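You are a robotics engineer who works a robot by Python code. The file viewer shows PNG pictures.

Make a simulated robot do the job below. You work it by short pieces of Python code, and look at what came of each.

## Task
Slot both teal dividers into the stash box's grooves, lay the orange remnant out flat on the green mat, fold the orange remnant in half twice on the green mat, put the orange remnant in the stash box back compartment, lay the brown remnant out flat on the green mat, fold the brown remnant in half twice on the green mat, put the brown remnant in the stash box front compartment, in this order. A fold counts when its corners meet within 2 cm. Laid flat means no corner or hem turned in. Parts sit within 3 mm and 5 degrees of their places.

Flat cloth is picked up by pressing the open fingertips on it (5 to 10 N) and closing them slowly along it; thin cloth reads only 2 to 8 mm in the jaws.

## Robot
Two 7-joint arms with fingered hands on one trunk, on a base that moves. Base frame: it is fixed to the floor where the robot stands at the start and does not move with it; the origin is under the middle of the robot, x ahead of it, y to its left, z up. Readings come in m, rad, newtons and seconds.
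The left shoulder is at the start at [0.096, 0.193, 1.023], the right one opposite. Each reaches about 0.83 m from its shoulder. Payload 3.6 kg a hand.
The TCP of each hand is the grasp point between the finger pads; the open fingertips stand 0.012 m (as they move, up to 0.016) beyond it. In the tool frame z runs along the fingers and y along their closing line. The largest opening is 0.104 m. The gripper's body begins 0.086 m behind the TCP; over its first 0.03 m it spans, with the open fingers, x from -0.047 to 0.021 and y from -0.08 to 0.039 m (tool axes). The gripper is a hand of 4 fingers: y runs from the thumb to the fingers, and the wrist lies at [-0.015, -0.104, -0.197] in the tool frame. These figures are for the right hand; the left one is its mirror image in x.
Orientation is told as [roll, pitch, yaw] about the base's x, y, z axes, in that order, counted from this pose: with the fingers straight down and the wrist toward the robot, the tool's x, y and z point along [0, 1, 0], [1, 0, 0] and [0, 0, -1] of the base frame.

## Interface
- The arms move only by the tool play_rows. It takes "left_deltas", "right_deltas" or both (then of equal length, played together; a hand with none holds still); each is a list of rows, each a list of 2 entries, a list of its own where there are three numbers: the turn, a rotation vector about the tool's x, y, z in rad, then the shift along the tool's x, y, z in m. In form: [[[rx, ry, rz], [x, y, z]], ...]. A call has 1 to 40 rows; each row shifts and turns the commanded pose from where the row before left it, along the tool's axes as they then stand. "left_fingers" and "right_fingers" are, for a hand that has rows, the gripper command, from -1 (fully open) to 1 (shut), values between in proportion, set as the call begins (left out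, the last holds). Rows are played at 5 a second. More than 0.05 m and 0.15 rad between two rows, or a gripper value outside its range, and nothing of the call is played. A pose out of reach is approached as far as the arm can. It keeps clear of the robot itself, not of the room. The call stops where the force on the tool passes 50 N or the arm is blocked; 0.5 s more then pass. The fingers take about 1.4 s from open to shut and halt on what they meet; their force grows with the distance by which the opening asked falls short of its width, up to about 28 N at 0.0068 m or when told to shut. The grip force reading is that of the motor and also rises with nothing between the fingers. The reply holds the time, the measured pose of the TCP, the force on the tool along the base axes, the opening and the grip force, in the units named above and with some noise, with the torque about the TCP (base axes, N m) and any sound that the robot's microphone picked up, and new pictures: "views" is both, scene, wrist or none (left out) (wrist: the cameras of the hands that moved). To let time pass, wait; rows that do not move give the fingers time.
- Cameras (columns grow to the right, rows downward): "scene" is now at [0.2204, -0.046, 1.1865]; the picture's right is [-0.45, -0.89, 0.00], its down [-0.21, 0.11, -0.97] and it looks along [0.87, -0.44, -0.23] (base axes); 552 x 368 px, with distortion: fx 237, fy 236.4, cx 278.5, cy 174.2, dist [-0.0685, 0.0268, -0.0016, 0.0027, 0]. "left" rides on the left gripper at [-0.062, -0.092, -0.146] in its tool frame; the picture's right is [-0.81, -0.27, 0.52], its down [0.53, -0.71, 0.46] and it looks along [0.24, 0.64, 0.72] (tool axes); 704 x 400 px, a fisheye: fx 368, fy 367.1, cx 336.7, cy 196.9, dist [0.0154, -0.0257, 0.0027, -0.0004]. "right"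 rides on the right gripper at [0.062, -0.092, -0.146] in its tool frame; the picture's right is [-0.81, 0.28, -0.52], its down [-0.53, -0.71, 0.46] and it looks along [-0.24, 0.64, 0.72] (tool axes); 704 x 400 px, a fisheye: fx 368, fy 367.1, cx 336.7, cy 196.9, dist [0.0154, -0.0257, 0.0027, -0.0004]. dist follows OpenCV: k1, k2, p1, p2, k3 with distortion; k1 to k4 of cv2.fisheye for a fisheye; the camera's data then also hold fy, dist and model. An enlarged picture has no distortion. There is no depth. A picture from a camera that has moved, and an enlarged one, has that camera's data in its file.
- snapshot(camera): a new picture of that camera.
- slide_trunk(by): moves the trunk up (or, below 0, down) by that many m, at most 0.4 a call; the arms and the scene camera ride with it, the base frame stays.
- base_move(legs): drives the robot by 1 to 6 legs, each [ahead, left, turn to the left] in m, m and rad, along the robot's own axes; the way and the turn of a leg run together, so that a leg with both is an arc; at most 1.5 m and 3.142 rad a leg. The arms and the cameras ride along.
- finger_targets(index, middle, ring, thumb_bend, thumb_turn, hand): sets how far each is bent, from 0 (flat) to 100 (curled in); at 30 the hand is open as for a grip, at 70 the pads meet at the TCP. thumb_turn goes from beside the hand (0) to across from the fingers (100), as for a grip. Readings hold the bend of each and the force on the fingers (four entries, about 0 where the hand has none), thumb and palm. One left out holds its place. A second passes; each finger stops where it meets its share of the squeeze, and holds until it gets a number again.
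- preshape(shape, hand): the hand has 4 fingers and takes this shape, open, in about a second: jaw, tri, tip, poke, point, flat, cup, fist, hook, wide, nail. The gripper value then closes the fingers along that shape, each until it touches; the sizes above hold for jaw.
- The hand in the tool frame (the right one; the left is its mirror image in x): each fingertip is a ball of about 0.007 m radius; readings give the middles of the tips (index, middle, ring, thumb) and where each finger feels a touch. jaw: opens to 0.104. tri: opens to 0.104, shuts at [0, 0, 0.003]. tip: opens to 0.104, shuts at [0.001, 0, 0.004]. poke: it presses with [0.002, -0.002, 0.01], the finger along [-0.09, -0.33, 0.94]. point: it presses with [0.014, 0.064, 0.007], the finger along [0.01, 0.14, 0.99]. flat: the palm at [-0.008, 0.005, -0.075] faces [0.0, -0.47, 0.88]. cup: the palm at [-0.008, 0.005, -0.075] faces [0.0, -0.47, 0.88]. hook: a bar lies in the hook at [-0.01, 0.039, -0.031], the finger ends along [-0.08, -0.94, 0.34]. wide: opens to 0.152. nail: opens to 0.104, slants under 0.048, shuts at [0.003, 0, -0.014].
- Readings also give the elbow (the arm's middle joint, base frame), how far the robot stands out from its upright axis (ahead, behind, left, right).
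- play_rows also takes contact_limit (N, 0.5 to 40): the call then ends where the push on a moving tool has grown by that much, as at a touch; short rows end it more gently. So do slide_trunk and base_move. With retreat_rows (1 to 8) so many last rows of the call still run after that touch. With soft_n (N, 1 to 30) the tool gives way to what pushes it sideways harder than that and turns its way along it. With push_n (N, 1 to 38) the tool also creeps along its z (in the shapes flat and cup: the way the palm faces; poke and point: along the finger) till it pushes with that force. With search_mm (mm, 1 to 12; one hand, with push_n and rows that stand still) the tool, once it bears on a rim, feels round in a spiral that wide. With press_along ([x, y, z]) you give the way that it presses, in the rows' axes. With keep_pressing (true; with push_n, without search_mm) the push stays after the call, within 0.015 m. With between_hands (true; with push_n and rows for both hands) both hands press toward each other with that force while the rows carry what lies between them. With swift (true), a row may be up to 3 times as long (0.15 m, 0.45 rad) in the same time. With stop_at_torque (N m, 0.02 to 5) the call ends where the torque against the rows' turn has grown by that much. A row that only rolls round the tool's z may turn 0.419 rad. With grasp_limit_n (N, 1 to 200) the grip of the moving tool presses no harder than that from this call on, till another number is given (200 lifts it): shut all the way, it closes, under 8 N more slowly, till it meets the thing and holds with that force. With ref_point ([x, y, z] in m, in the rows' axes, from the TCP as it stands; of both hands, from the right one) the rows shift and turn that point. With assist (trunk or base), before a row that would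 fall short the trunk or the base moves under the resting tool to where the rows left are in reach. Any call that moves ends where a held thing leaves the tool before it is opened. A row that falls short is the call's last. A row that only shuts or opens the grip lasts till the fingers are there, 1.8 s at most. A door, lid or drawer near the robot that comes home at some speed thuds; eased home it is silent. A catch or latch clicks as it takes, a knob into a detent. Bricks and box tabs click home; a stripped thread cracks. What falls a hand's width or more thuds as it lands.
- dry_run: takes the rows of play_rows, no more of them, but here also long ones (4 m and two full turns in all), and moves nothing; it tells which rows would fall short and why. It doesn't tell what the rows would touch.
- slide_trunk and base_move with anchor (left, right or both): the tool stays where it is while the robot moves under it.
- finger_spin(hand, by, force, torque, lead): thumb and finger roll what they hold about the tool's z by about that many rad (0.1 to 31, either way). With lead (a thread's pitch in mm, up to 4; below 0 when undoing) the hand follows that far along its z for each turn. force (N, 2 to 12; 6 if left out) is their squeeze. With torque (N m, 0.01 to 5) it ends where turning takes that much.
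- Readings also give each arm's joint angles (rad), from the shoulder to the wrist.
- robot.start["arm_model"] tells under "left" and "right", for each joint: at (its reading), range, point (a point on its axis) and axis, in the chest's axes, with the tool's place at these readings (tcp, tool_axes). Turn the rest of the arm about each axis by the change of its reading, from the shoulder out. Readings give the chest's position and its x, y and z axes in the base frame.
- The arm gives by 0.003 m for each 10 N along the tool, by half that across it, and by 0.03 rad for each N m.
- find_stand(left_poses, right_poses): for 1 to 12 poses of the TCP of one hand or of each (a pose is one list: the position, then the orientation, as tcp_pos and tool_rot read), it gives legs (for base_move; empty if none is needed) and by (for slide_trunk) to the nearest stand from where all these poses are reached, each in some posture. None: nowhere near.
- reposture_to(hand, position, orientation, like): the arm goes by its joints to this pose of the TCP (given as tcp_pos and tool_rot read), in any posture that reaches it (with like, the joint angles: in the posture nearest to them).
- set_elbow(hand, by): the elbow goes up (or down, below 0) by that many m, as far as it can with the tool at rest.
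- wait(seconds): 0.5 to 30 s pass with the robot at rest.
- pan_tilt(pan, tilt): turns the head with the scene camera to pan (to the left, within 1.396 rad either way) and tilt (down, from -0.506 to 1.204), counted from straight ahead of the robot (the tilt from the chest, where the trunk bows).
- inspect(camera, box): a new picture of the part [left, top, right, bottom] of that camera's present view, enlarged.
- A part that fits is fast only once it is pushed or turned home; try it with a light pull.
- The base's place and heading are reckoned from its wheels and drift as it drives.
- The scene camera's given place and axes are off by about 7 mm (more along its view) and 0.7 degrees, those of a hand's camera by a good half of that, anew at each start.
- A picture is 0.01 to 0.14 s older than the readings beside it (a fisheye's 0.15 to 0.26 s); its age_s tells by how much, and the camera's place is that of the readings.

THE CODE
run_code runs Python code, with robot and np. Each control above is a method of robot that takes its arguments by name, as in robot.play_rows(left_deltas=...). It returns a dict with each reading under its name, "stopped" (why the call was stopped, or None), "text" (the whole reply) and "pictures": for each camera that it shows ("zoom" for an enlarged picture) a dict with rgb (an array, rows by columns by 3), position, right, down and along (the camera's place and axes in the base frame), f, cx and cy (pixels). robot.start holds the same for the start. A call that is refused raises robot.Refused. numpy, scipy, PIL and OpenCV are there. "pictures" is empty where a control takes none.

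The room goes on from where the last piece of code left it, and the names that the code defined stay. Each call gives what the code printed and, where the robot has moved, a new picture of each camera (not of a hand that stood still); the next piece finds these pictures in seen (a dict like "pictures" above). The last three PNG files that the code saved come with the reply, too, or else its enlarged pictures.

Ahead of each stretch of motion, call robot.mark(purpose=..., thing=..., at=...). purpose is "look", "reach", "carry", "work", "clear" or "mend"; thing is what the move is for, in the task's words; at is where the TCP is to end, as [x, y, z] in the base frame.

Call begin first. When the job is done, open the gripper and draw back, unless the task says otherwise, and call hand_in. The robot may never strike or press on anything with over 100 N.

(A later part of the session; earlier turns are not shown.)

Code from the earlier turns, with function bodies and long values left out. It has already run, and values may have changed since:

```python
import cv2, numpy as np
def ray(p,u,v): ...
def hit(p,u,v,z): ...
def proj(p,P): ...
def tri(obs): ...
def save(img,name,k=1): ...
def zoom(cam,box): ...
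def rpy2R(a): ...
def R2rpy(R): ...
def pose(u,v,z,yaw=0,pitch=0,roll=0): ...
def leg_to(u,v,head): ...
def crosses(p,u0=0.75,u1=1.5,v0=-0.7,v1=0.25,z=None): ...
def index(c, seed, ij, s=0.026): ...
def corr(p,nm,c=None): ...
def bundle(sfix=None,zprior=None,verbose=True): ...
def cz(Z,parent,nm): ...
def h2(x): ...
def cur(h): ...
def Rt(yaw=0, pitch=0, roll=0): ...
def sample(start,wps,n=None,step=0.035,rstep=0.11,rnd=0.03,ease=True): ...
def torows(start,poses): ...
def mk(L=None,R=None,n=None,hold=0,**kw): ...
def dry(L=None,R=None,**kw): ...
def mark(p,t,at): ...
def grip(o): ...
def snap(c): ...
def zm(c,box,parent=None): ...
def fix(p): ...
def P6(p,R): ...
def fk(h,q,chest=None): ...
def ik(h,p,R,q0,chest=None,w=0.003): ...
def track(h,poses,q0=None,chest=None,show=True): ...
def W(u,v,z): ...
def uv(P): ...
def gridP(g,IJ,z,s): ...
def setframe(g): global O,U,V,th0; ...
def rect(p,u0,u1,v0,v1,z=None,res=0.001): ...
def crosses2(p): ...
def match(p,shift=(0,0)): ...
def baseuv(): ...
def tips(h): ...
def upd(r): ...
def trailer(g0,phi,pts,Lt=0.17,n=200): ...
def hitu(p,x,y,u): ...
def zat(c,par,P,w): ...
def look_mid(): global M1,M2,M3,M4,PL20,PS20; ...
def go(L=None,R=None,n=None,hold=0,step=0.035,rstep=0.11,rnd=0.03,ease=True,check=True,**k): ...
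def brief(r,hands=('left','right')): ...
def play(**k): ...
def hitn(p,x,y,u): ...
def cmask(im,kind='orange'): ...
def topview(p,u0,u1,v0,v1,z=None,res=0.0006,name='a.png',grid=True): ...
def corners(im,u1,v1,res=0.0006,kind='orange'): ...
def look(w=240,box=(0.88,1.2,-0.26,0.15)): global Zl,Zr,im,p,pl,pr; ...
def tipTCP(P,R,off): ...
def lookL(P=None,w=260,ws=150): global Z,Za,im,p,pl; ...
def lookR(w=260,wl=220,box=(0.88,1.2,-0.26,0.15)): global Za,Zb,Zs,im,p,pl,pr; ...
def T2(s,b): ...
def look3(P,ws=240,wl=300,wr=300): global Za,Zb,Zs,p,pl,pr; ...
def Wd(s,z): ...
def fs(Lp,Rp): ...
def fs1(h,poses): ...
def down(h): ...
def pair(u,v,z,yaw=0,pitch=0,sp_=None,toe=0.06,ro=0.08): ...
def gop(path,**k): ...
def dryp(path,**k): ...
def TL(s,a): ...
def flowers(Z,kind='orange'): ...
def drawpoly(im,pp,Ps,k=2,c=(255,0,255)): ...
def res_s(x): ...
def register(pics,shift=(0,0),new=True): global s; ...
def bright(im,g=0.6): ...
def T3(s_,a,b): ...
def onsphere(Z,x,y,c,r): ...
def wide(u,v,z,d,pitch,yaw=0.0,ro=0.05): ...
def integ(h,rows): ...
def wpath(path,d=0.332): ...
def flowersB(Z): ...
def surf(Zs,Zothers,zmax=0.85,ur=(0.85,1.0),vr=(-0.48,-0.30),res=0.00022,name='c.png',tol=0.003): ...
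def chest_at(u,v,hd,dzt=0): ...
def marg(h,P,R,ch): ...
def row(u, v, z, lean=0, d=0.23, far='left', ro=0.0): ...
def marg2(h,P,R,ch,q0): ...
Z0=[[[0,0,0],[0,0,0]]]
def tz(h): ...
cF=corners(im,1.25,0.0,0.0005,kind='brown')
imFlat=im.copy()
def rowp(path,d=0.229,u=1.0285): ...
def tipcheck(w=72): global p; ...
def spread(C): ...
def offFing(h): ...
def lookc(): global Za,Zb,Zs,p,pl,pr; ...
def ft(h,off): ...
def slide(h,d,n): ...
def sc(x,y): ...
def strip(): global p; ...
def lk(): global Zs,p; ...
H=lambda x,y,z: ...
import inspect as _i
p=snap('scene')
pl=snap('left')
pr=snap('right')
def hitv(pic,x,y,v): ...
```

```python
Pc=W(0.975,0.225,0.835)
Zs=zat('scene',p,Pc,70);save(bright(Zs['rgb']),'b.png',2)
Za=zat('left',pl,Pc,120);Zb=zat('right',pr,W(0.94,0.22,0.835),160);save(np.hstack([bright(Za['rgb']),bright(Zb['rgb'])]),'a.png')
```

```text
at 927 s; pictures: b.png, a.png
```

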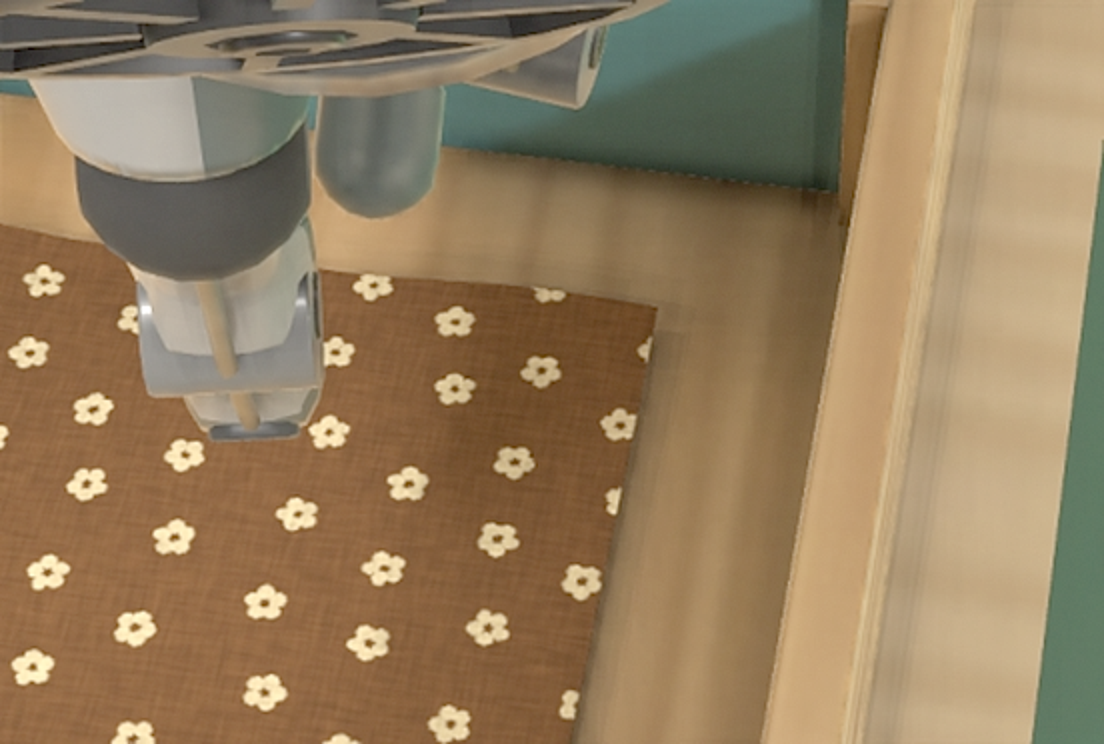

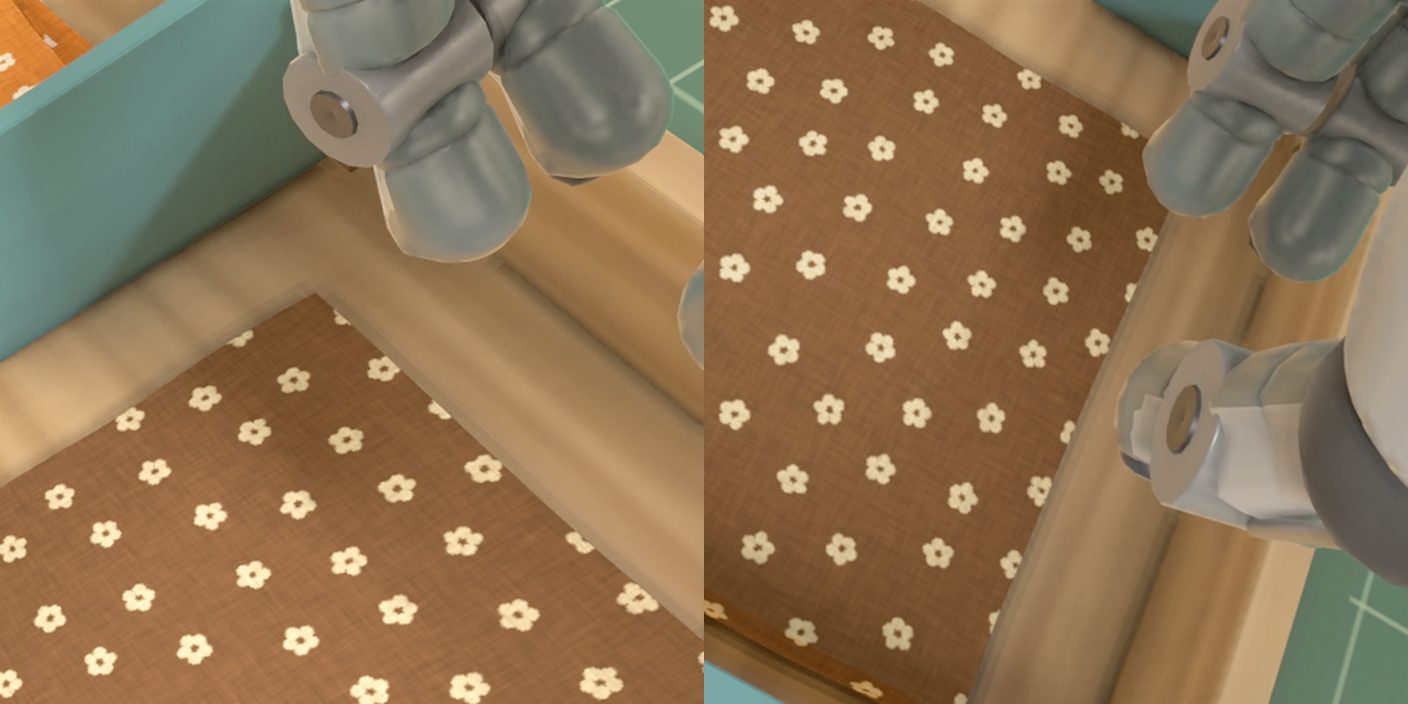

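```python
import cv2
from scipy import ndimage as ndi
def flowers(Z,amin=60):
    im=Z['rgb'].astype(float);g=ndi.gaussian_filter(im[...,1],1.0)
    bg=ndi.median_filter(g[::4,::4],size=15);bg=cv2.resize(bg,(g.shape[1],g.shape[0]))
    m=(g>bg*1.9)&(bg<70)
    m=ndi.binary_fill_holes(ndi.binary_closing(m,iterations=1));l,n=ndi.label(m);o=[]
    for i in range(1,n+1):
        ys,xs=np.nonzero(l==i)
        if len(xs)>=amin and len(xs)<1500: o.append((xs.mean(),ys.mean(),len(xs)))
    return o
Pm=W(0.93,0.30,0.835)
Za=zat('left',pl,Pm,260);Zb=zat('right',pr,Pm,260);Zs=zat('scene',p,Pm,110)
Fa=flowers(Za,50);Fb=flowers(Zb,50);Fs=flowers(Zs,25);print(len(Fa),len(Fb),len(Fs))
A=[uv(hit(Za,x,y,0.838)) for x,y,_ in Fa];B=[uv(hit(Zb,x,y,0.838)) for x,y,_ in Fb];C_=[uv(hit(Zs,x,y,0.838)) for x,y,_ in Fs]
res=[]
for i,a in enumerate(A):
    d=[np.linalg.norm(a-b) for b in B];j=int(np.argmin(d))
    d2=[np.linalg.norm(a-c) for c in C_];k=int(np.argmin(d2))
    obs=[(Za,*Fa[i][:2])]
    if d[j]<0.007: obs.append((Zb,*Fb[j][:2]))
    if len(obs)==2:
        X,e=tri(obs);res.append((*uv(X),max(e)))
res=np.array(res);print(len(res))
img=np.full((760,960,3),255,np.uint8)
for u_,v_,z_,e in res:
    x=int((0.42-v_)*4000);y=int((1.02-u_)*4000);cv2.putText(img,'%.0f'%((z_-0.828)*1000),(x,y),cv2.FONT_HERSHEY_SIMPLEX,0.6,(0,0,0),2)
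save(img,'c.png');save(np.hstack([bright(Za['rgb']),bright(Zb['rgb'])]),'a.png')
```

```text
105 108 76
104
at 927 s; pictures: c.png, a.png
```

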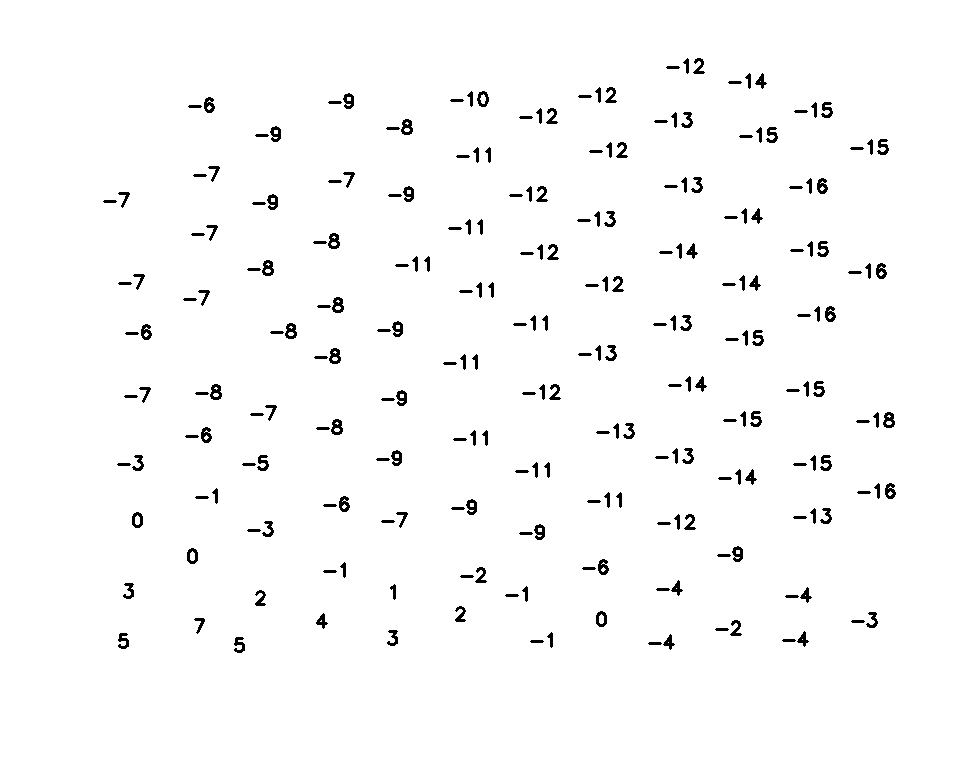

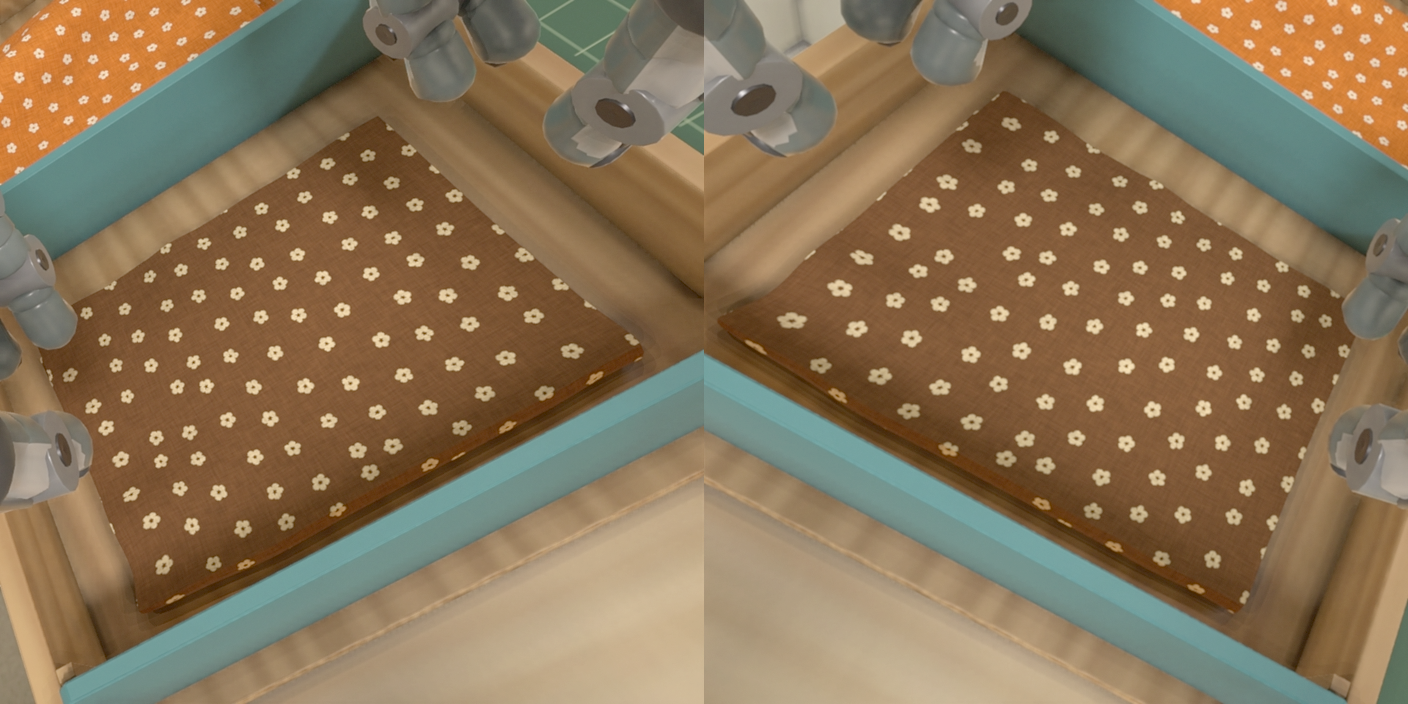

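```python
mark('clear','brown remnant',W(0.90,0.04,1.01))
r=go(L=[(W(0.87,0.41,1.06),Rt(-0.06,0,-0.08))],R=[(W(0.90,0.04,1.01),Rt(0.6,0,0.08))],step=0.03,left_fingers=-1,right_fingers=-1)
p=snap('scene');pr=snap('right');pl=snap('left')
Zb=zat('right',pr,W(0.96,0.22,0.835),120);Zb2=zat('right',pr,W(1.12,0.22,0.835),120);save(np.hstack([bright(Zb['rgb']),bright(Zb2['rgb'])]),'a.png')
Zs=zat('scene',p,W(1.0,0.30,0.85),230);save(Zs['rgb'],'b.png',2)
```

```text
t 929.1 stopped None
left [0.8697 0.409  1.0623] F [-0.2, 0.1, 1.0] open 0.0977 gf 0.1 ff [0.1, 0.0, 0.0, 0.1, 0.0, 0.1] elb [0.58 0.63 1.14] q [ 1.49  1.26 -0.62  2.28  1.31 -1.47  0.78]
right [0.8989 0.0414 1.0094] F [-0.2, 0.1, 0.5] open 0.1028 gf 0.1 ff [0.1, 0.0, 0.0, 0.0, 0.0, 0.0] elb [ 0.72 -0.31  1.17] q [ 1.96  1.14 -1.35  2.32  1.26 -1.15  0.77]
>> ['stops so far: 1, the hardest at 62 N']
at 931 s; pictures: scene, right, left, a.png, b.png
```

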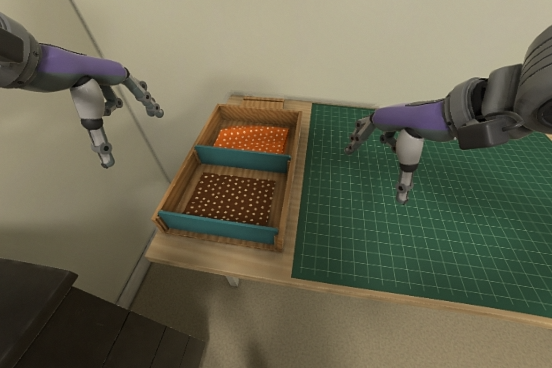

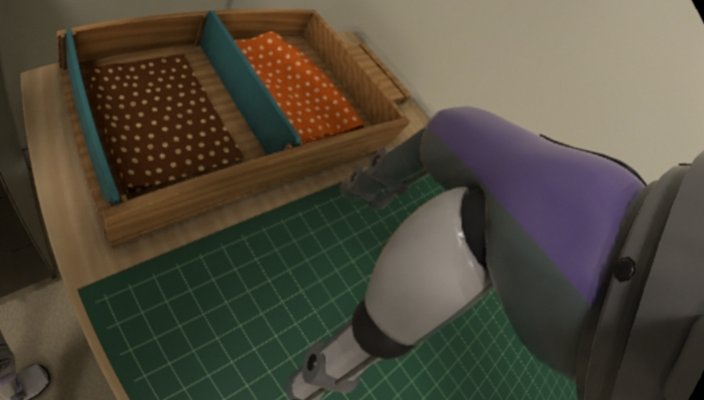

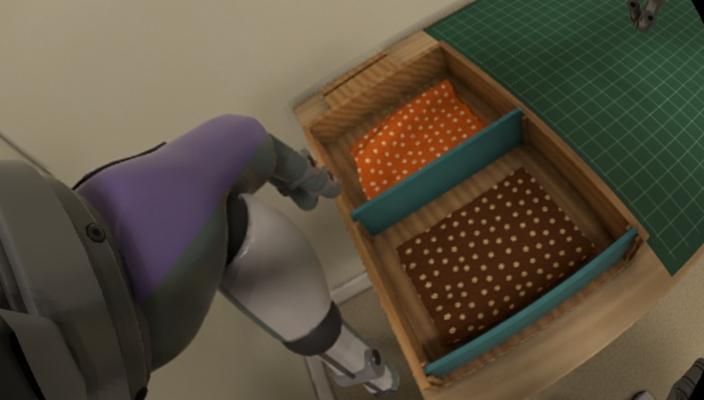

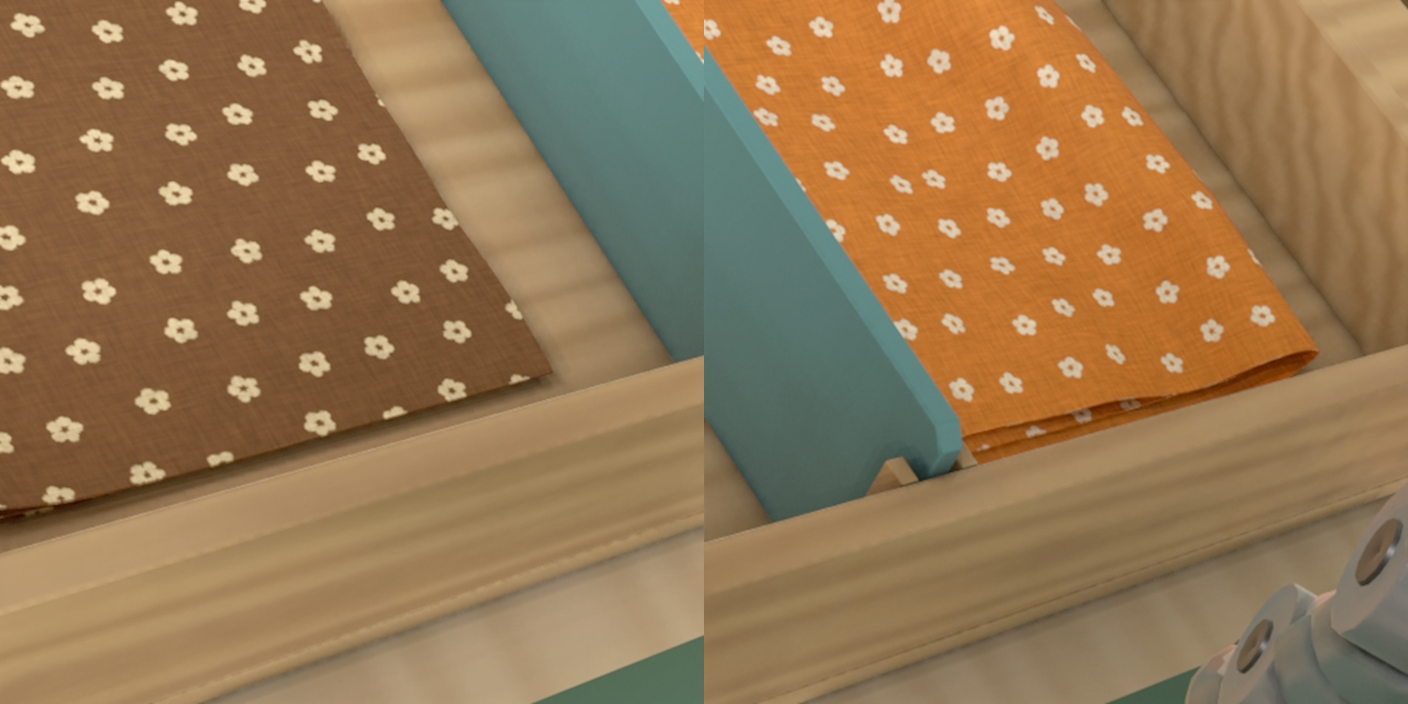

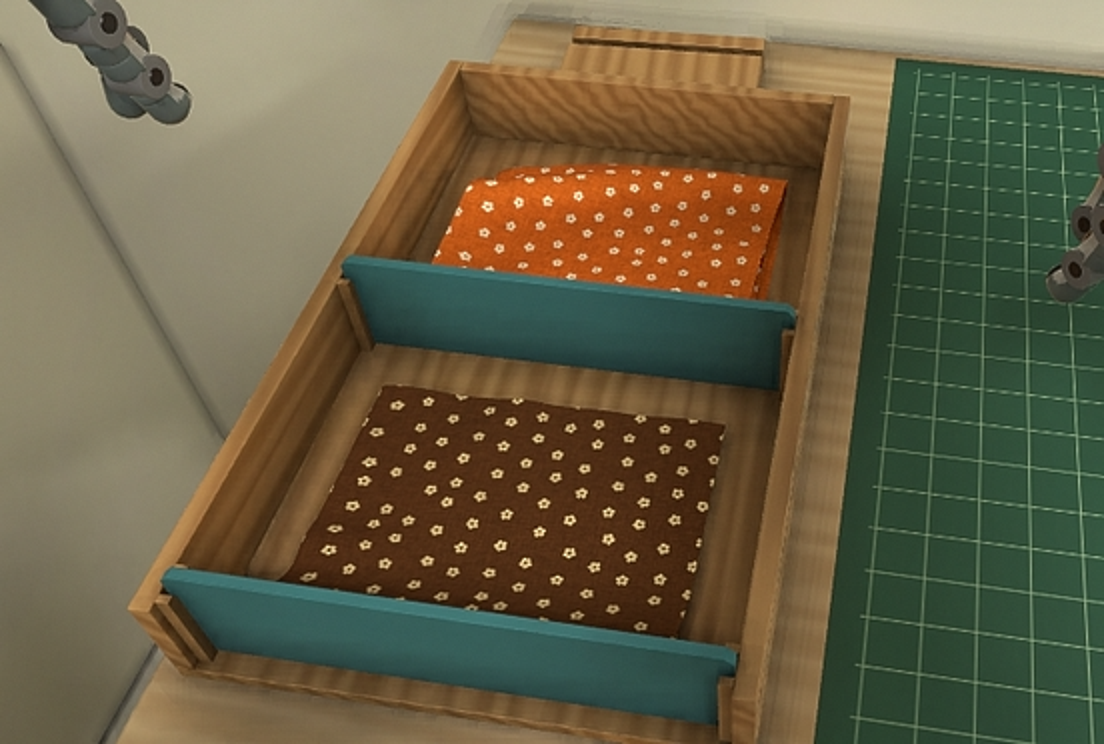

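```python
import os,glob
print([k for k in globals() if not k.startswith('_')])
fs=sorted(glob.glob('*.png'),key=os.path.getmtime);print(len(fs),fs[-12:])
Za=zat('left',pl,W(0.92,0.24,0.835),150);Zb=zat('right',pr,W(0.92,0.25,0.835),200);save(np.hstack([bright(Za['rgb']),bright(Zb['rgb'])]),'a.png')
Zs=zat('scene',p,W(0.93,0.25,0.84),100);save(bright(Zs['rgb']),'b.png',2)
```

```text
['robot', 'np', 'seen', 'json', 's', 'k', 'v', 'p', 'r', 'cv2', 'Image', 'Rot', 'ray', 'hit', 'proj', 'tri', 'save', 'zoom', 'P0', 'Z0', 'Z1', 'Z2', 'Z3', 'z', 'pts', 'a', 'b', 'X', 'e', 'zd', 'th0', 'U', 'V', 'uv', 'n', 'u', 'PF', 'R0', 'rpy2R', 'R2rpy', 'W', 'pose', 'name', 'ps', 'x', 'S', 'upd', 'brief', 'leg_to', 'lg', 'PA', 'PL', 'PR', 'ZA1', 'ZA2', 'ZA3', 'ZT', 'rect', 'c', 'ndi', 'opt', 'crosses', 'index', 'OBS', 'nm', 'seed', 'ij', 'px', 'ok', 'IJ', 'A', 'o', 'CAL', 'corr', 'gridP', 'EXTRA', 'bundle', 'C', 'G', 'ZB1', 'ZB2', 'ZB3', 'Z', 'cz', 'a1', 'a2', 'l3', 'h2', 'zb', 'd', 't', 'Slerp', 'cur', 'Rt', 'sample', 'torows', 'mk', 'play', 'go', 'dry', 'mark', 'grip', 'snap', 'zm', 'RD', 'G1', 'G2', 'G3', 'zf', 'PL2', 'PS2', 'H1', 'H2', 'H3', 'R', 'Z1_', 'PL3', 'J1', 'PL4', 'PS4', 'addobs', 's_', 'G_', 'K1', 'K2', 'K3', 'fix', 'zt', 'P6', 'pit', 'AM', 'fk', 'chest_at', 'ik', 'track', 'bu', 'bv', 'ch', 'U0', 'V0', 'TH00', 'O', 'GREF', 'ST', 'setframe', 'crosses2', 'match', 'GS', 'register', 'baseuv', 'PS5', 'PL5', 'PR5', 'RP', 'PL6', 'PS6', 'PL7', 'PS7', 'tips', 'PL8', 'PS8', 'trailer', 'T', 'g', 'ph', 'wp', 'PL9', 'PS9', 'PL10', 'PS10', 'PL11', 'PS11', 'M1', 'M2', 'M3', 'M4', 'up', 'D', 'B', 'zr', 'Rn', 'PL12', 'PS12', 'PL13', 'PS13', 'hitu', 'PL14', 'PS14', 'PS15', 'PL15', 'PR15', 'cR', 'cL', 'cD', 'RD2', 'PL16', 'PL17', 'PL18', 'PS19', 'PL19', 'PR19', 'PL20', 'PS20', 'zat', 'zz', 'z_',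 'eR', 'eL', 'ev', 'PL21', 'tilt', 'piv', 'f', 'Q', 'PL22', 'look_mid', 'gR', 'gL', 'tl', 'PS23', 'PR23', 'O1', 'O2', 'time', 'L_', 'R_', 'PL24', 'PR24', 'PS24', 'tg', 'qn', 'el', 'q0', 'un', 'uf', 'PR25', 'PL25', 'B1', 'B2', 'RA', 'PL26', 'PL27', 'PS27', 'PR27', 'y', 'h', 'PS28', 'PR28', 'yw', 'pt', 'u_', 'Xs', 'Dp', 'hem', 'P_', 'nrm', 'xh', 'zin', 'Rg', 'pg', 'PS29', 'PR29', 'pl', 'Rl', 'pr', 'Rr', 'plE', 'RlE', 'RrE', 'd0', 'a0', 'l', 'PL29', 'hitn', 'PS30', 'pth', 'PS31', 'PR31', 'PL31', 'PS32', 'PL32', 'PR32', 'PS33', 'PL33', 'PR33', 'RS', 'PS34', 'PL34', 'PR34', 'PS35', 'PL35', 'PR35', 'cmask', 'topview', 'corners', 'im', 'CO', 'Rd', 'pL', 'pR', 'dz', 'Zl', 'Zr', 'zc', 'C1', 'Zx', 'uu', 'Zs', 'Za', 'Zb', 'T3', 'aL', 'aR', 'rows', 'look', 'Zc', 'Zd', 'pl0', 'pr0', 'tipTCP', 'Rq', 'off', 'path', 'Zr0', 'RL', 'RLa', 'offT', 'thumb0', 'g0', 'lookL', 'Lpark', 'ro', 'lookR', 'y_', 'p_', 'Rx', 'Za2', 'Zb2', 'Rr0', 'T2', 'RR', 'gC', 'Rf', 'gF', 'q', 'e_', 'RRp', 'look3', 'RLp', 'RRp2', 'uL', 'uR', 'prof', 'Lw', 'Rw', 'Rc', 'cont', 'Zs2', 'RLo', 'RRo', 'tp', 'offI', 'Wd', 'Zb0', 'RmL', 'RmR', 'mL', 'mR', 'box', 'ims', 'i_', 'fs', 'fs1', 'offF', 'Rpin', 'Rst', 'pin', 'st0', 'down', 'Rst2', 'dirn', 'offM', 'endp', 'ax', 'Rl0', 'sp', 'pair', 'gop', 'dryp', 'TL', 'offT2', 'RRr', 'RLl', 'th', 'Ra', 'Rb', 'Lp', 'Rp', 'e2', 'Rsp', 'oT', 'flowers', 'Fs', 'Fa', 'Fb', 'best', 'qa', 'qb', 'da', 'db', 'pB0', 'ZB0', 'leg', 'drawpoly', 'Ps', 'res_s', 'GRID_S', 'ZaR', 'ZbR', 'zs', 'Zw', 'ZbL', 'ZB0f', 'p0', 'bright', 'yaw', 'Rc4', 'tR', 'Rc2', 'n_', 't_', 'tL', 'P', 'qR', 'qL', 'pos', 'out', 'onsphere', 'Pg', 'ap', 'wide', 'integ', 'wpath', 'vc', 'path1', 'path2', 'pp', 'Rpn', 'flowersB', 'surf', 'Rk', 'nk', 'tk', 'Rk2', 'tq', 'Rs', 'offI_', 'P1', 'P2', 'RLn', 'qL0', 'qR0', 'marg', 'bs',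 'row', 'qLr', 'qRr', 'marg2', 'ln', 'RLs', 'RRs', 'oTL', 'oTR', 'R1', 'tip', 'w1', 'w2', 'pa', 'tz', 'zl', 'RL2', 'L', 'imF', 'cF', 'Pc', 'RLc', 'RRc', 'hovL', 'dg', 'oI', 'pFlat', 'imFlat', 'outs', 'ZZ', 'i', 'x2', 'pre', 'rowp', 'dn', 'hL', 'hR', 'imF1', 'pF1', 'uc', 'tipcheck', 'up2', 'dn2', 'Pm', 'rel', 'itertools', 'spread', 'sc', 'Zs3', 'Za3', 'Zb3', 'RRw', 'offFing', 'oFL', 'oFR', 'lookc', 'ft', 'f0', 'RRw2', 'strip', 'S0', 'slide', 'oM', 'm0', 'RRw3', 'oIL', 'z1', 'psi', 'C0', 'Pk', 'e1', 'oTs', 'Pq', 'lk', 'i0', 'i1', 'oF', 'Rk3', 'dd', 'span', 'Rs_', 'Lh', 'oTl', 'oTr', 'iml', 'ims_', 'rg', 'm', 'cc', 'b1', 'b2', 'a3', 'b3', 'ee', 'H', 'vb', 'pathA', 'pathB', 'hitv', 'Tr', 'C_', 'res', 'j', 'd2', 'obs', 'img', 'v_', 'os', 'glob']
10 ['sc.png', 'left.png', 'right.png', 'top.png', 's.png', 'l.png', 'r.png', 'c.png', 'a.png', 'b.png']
at 934 s; pictures: a.png, b.png
```

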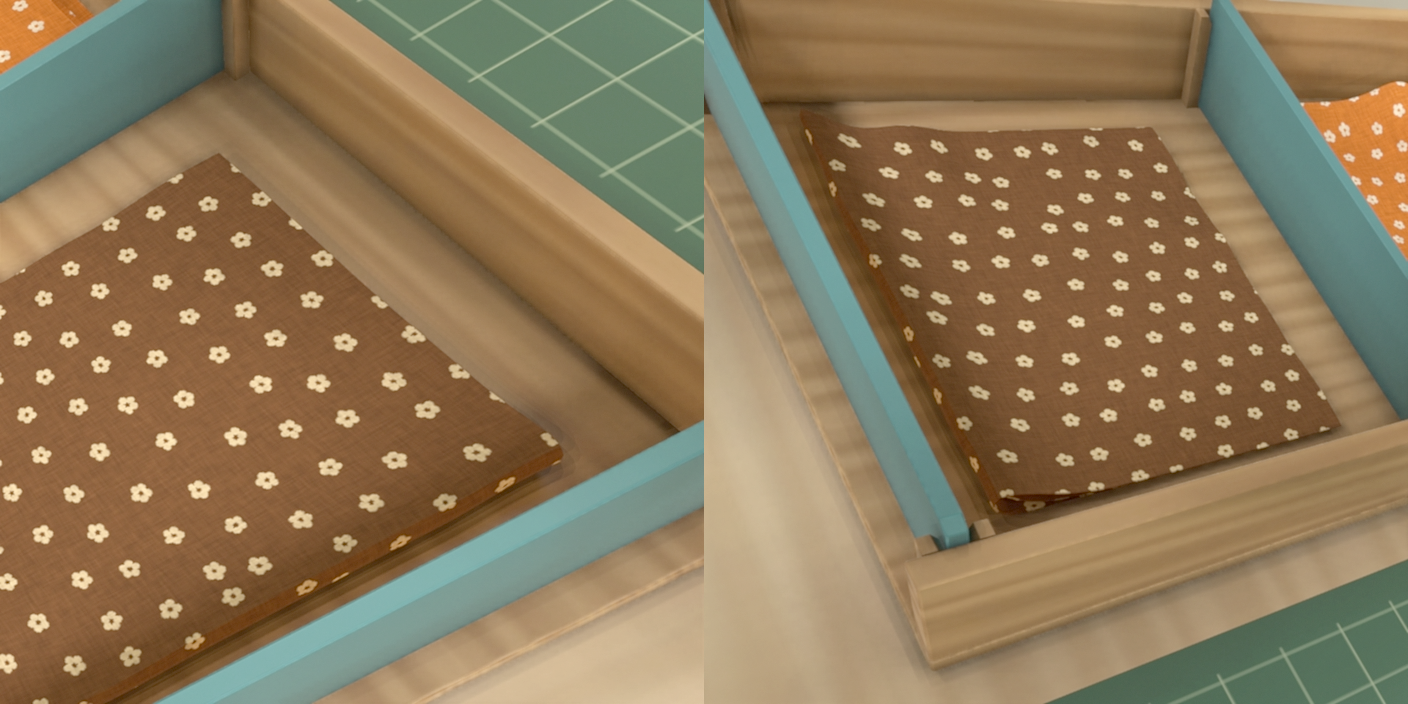

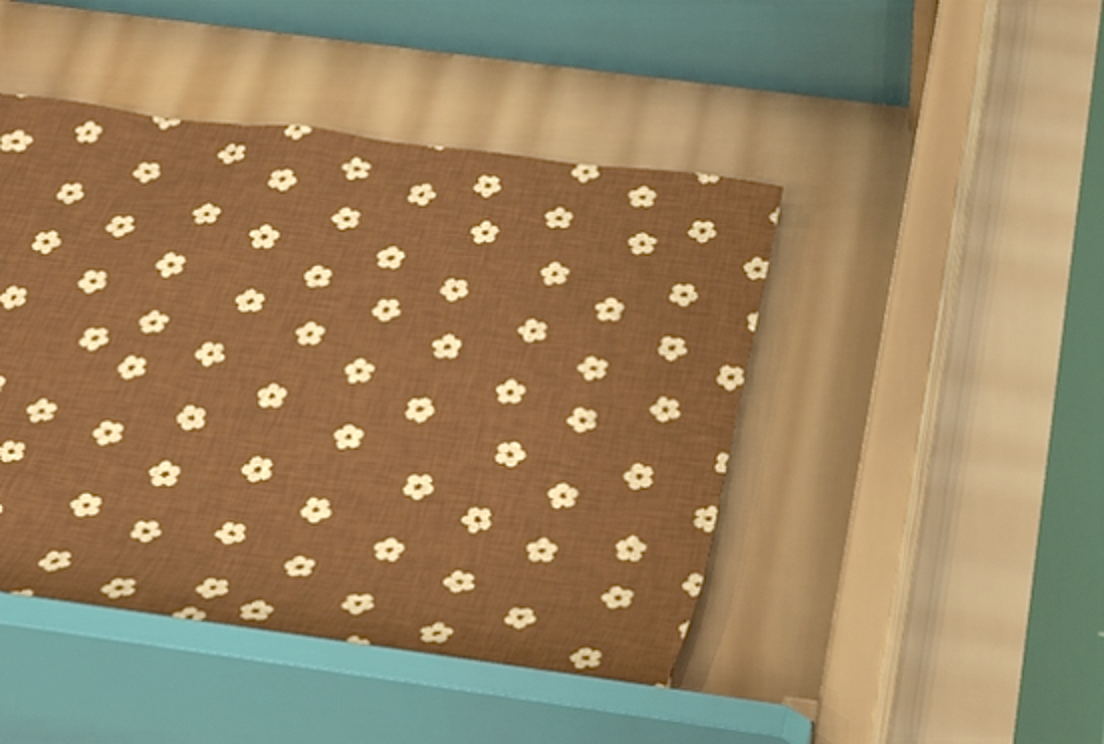

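```python
cR_=T3((783,187),(220,154),(1341,425));print(cR_)
def TT(a,b):
    X,e=tri([(Za,*a),(Zb,b[0]-704,b[1])]);return uv(X).round(4),e
print('corner L/R only',TT((220,154),(1341,425)))
print('crease top',TT((563,448),(1000,497)),'crease bottom',TT((561,462),(1005,513)))
print('flower',TT((477,453),(1007,457)),T3((585,657),(477,453),(1007,457)))
print('cF',cF)
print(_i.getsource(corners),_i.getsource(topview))
save(imFlat if isinstance(imFlat,np.ndarray) else imFlat[0],'c.png')
Zq=zat('right',pr,W(0.88,0.215,0.835),70);save(bright(Zq['rgb']),'a.png')
```

```text
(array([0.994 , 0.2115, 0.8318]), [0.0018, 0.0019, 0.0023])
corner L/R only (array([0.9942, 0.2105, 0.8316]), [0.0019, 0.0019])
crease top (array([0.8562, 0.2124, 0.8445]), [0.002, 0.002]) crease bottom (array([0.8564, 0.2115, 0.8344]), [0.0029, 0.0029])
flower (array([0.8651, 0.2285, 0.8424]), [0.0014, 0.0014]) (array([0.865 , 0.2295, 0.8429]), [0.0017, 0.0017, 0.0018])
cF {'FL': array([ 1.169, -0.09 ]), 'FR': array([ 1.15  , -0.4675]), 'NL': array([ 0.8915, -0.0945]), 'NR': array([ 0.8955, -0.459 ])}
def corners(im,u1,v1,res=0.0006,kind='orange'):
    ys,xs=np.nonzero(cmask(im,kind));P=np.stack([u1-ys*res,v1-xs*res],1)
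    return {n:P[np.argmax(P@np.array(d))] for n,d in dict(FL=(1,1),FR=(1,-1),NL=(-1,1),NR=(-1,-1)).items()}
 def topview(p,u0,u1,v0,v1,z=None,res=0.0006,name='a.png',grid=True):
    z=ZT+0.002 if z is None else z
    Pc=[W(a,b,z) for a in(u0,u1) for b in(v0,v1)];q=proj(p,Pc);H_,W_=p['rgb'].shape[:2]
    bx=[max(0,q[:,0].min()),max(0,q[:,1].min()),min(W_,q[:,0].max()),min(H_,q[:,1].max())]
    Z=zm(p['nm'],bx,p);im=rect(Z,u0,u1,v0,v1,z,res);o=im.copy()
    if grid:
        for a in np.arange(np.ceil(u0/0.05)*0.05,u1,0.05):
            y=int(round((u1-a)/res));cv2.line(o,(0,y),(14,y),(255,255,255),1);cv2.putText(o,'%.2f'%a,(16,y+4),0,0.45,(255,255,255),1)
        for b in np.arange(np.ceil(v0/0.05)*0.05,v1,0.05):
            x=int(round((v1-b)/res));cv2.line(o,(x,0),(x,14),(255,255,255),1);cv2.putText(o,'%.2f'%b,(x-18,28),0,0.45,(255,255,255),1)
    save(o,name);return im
at 936 s; pictures: c.png, a.png
```

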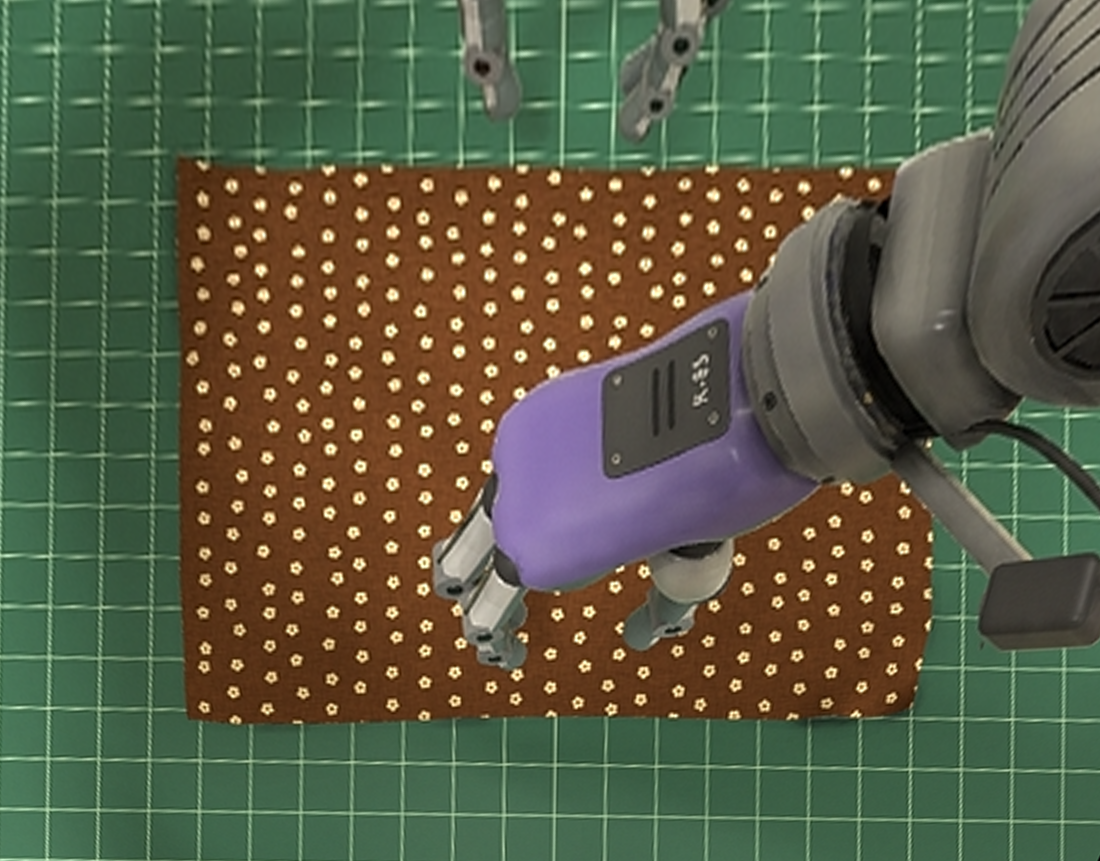

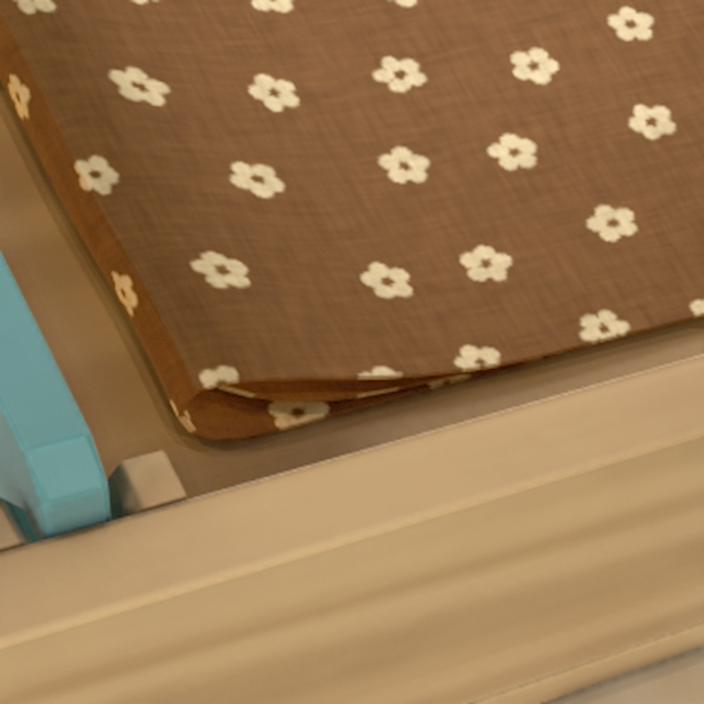

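```python
Zq=zat('left',pl,W(0.96,0.39,0.832),110);Zq2=zat('left',pl,W(1.07,0.24,0.84),110);save(np.hstack([bright(Zq['rgb']),bright(Zq2['rgb'])]),'a.png')
Zd1=zat('scene',p,W(0.835,0.30,0.86),160);save(bright(Zd1['rgb']),'b.png',2)
Zd2=zat('scene',p,W(1.03,0.30,0.86),120);save(bright(Zd2['rgb']),'c.png',2)
```

```text
at 940 s; pictures: a.png, b.png, c.png
```

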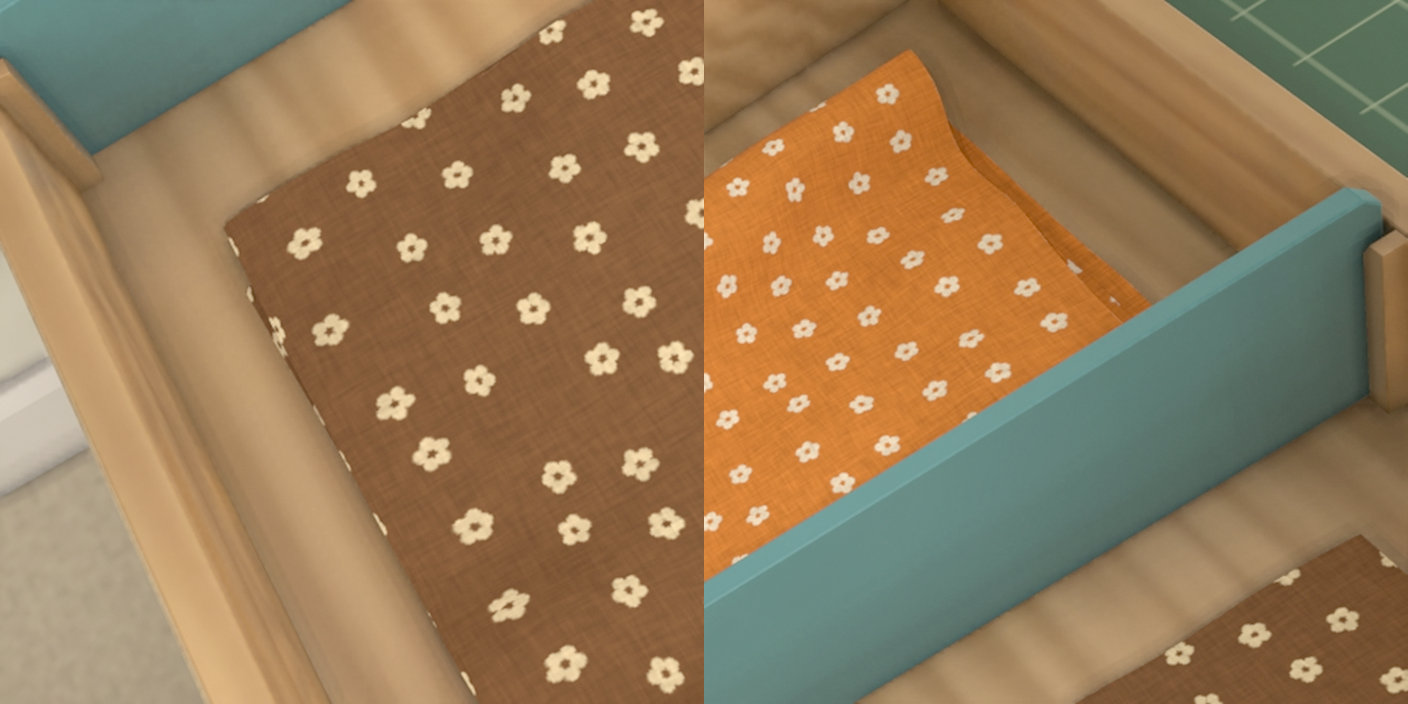

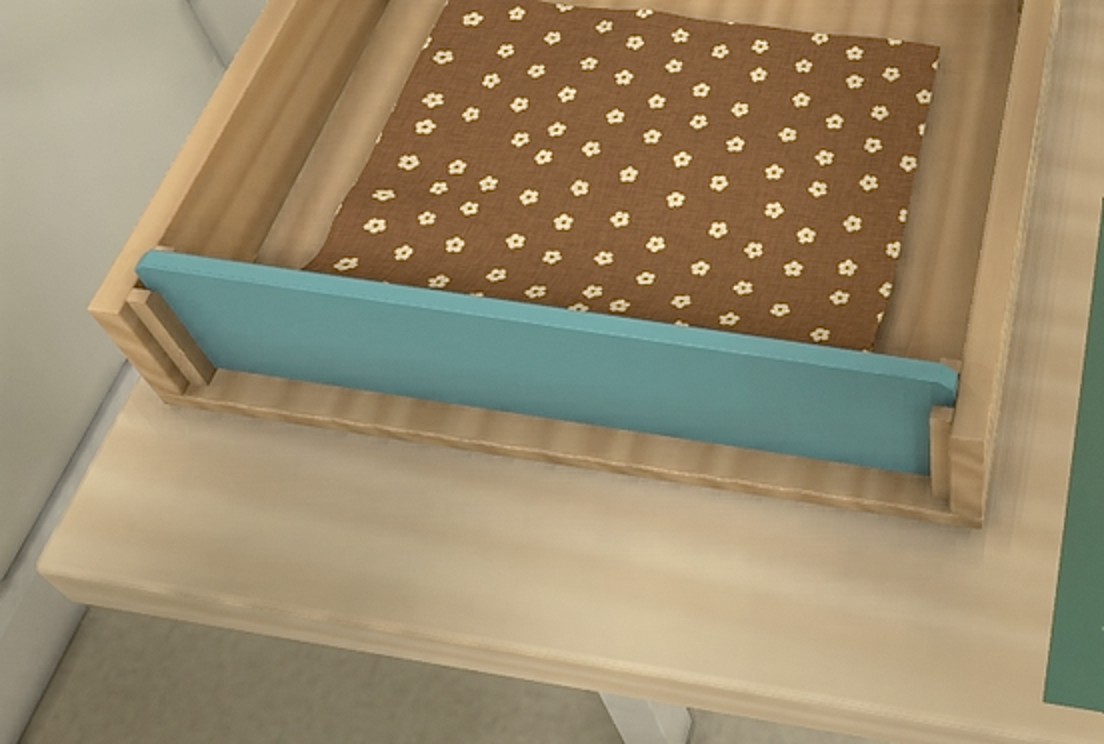

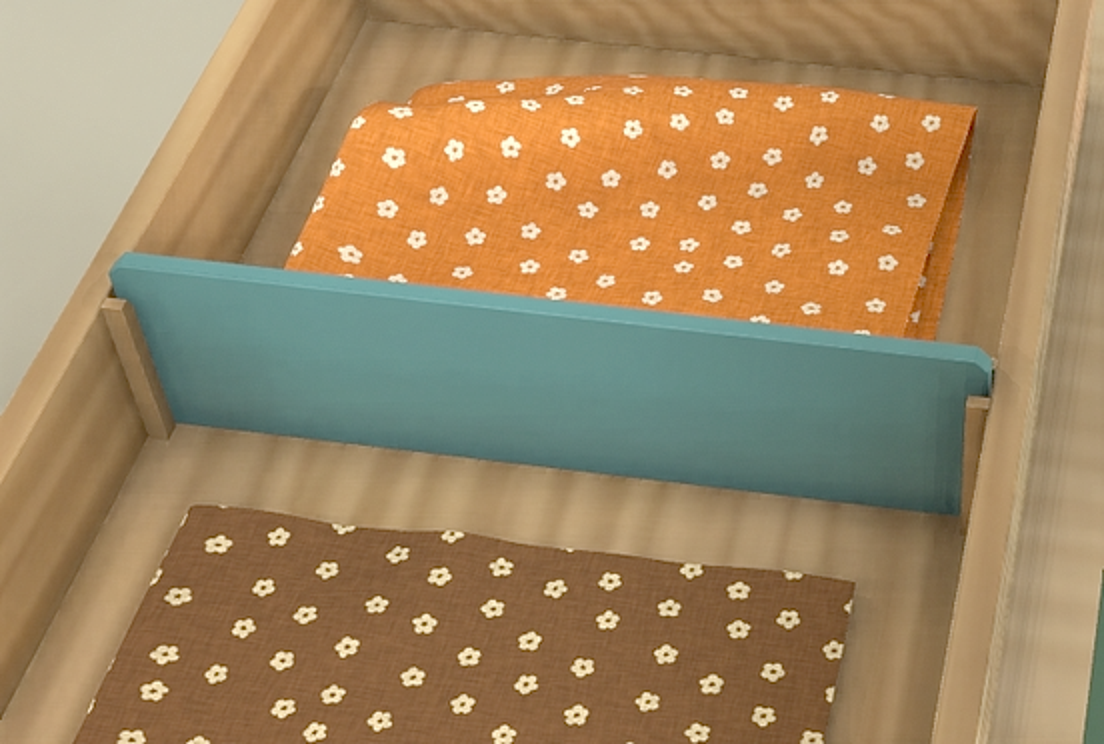

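Request:
hand_in()

```text
Handed in.
```

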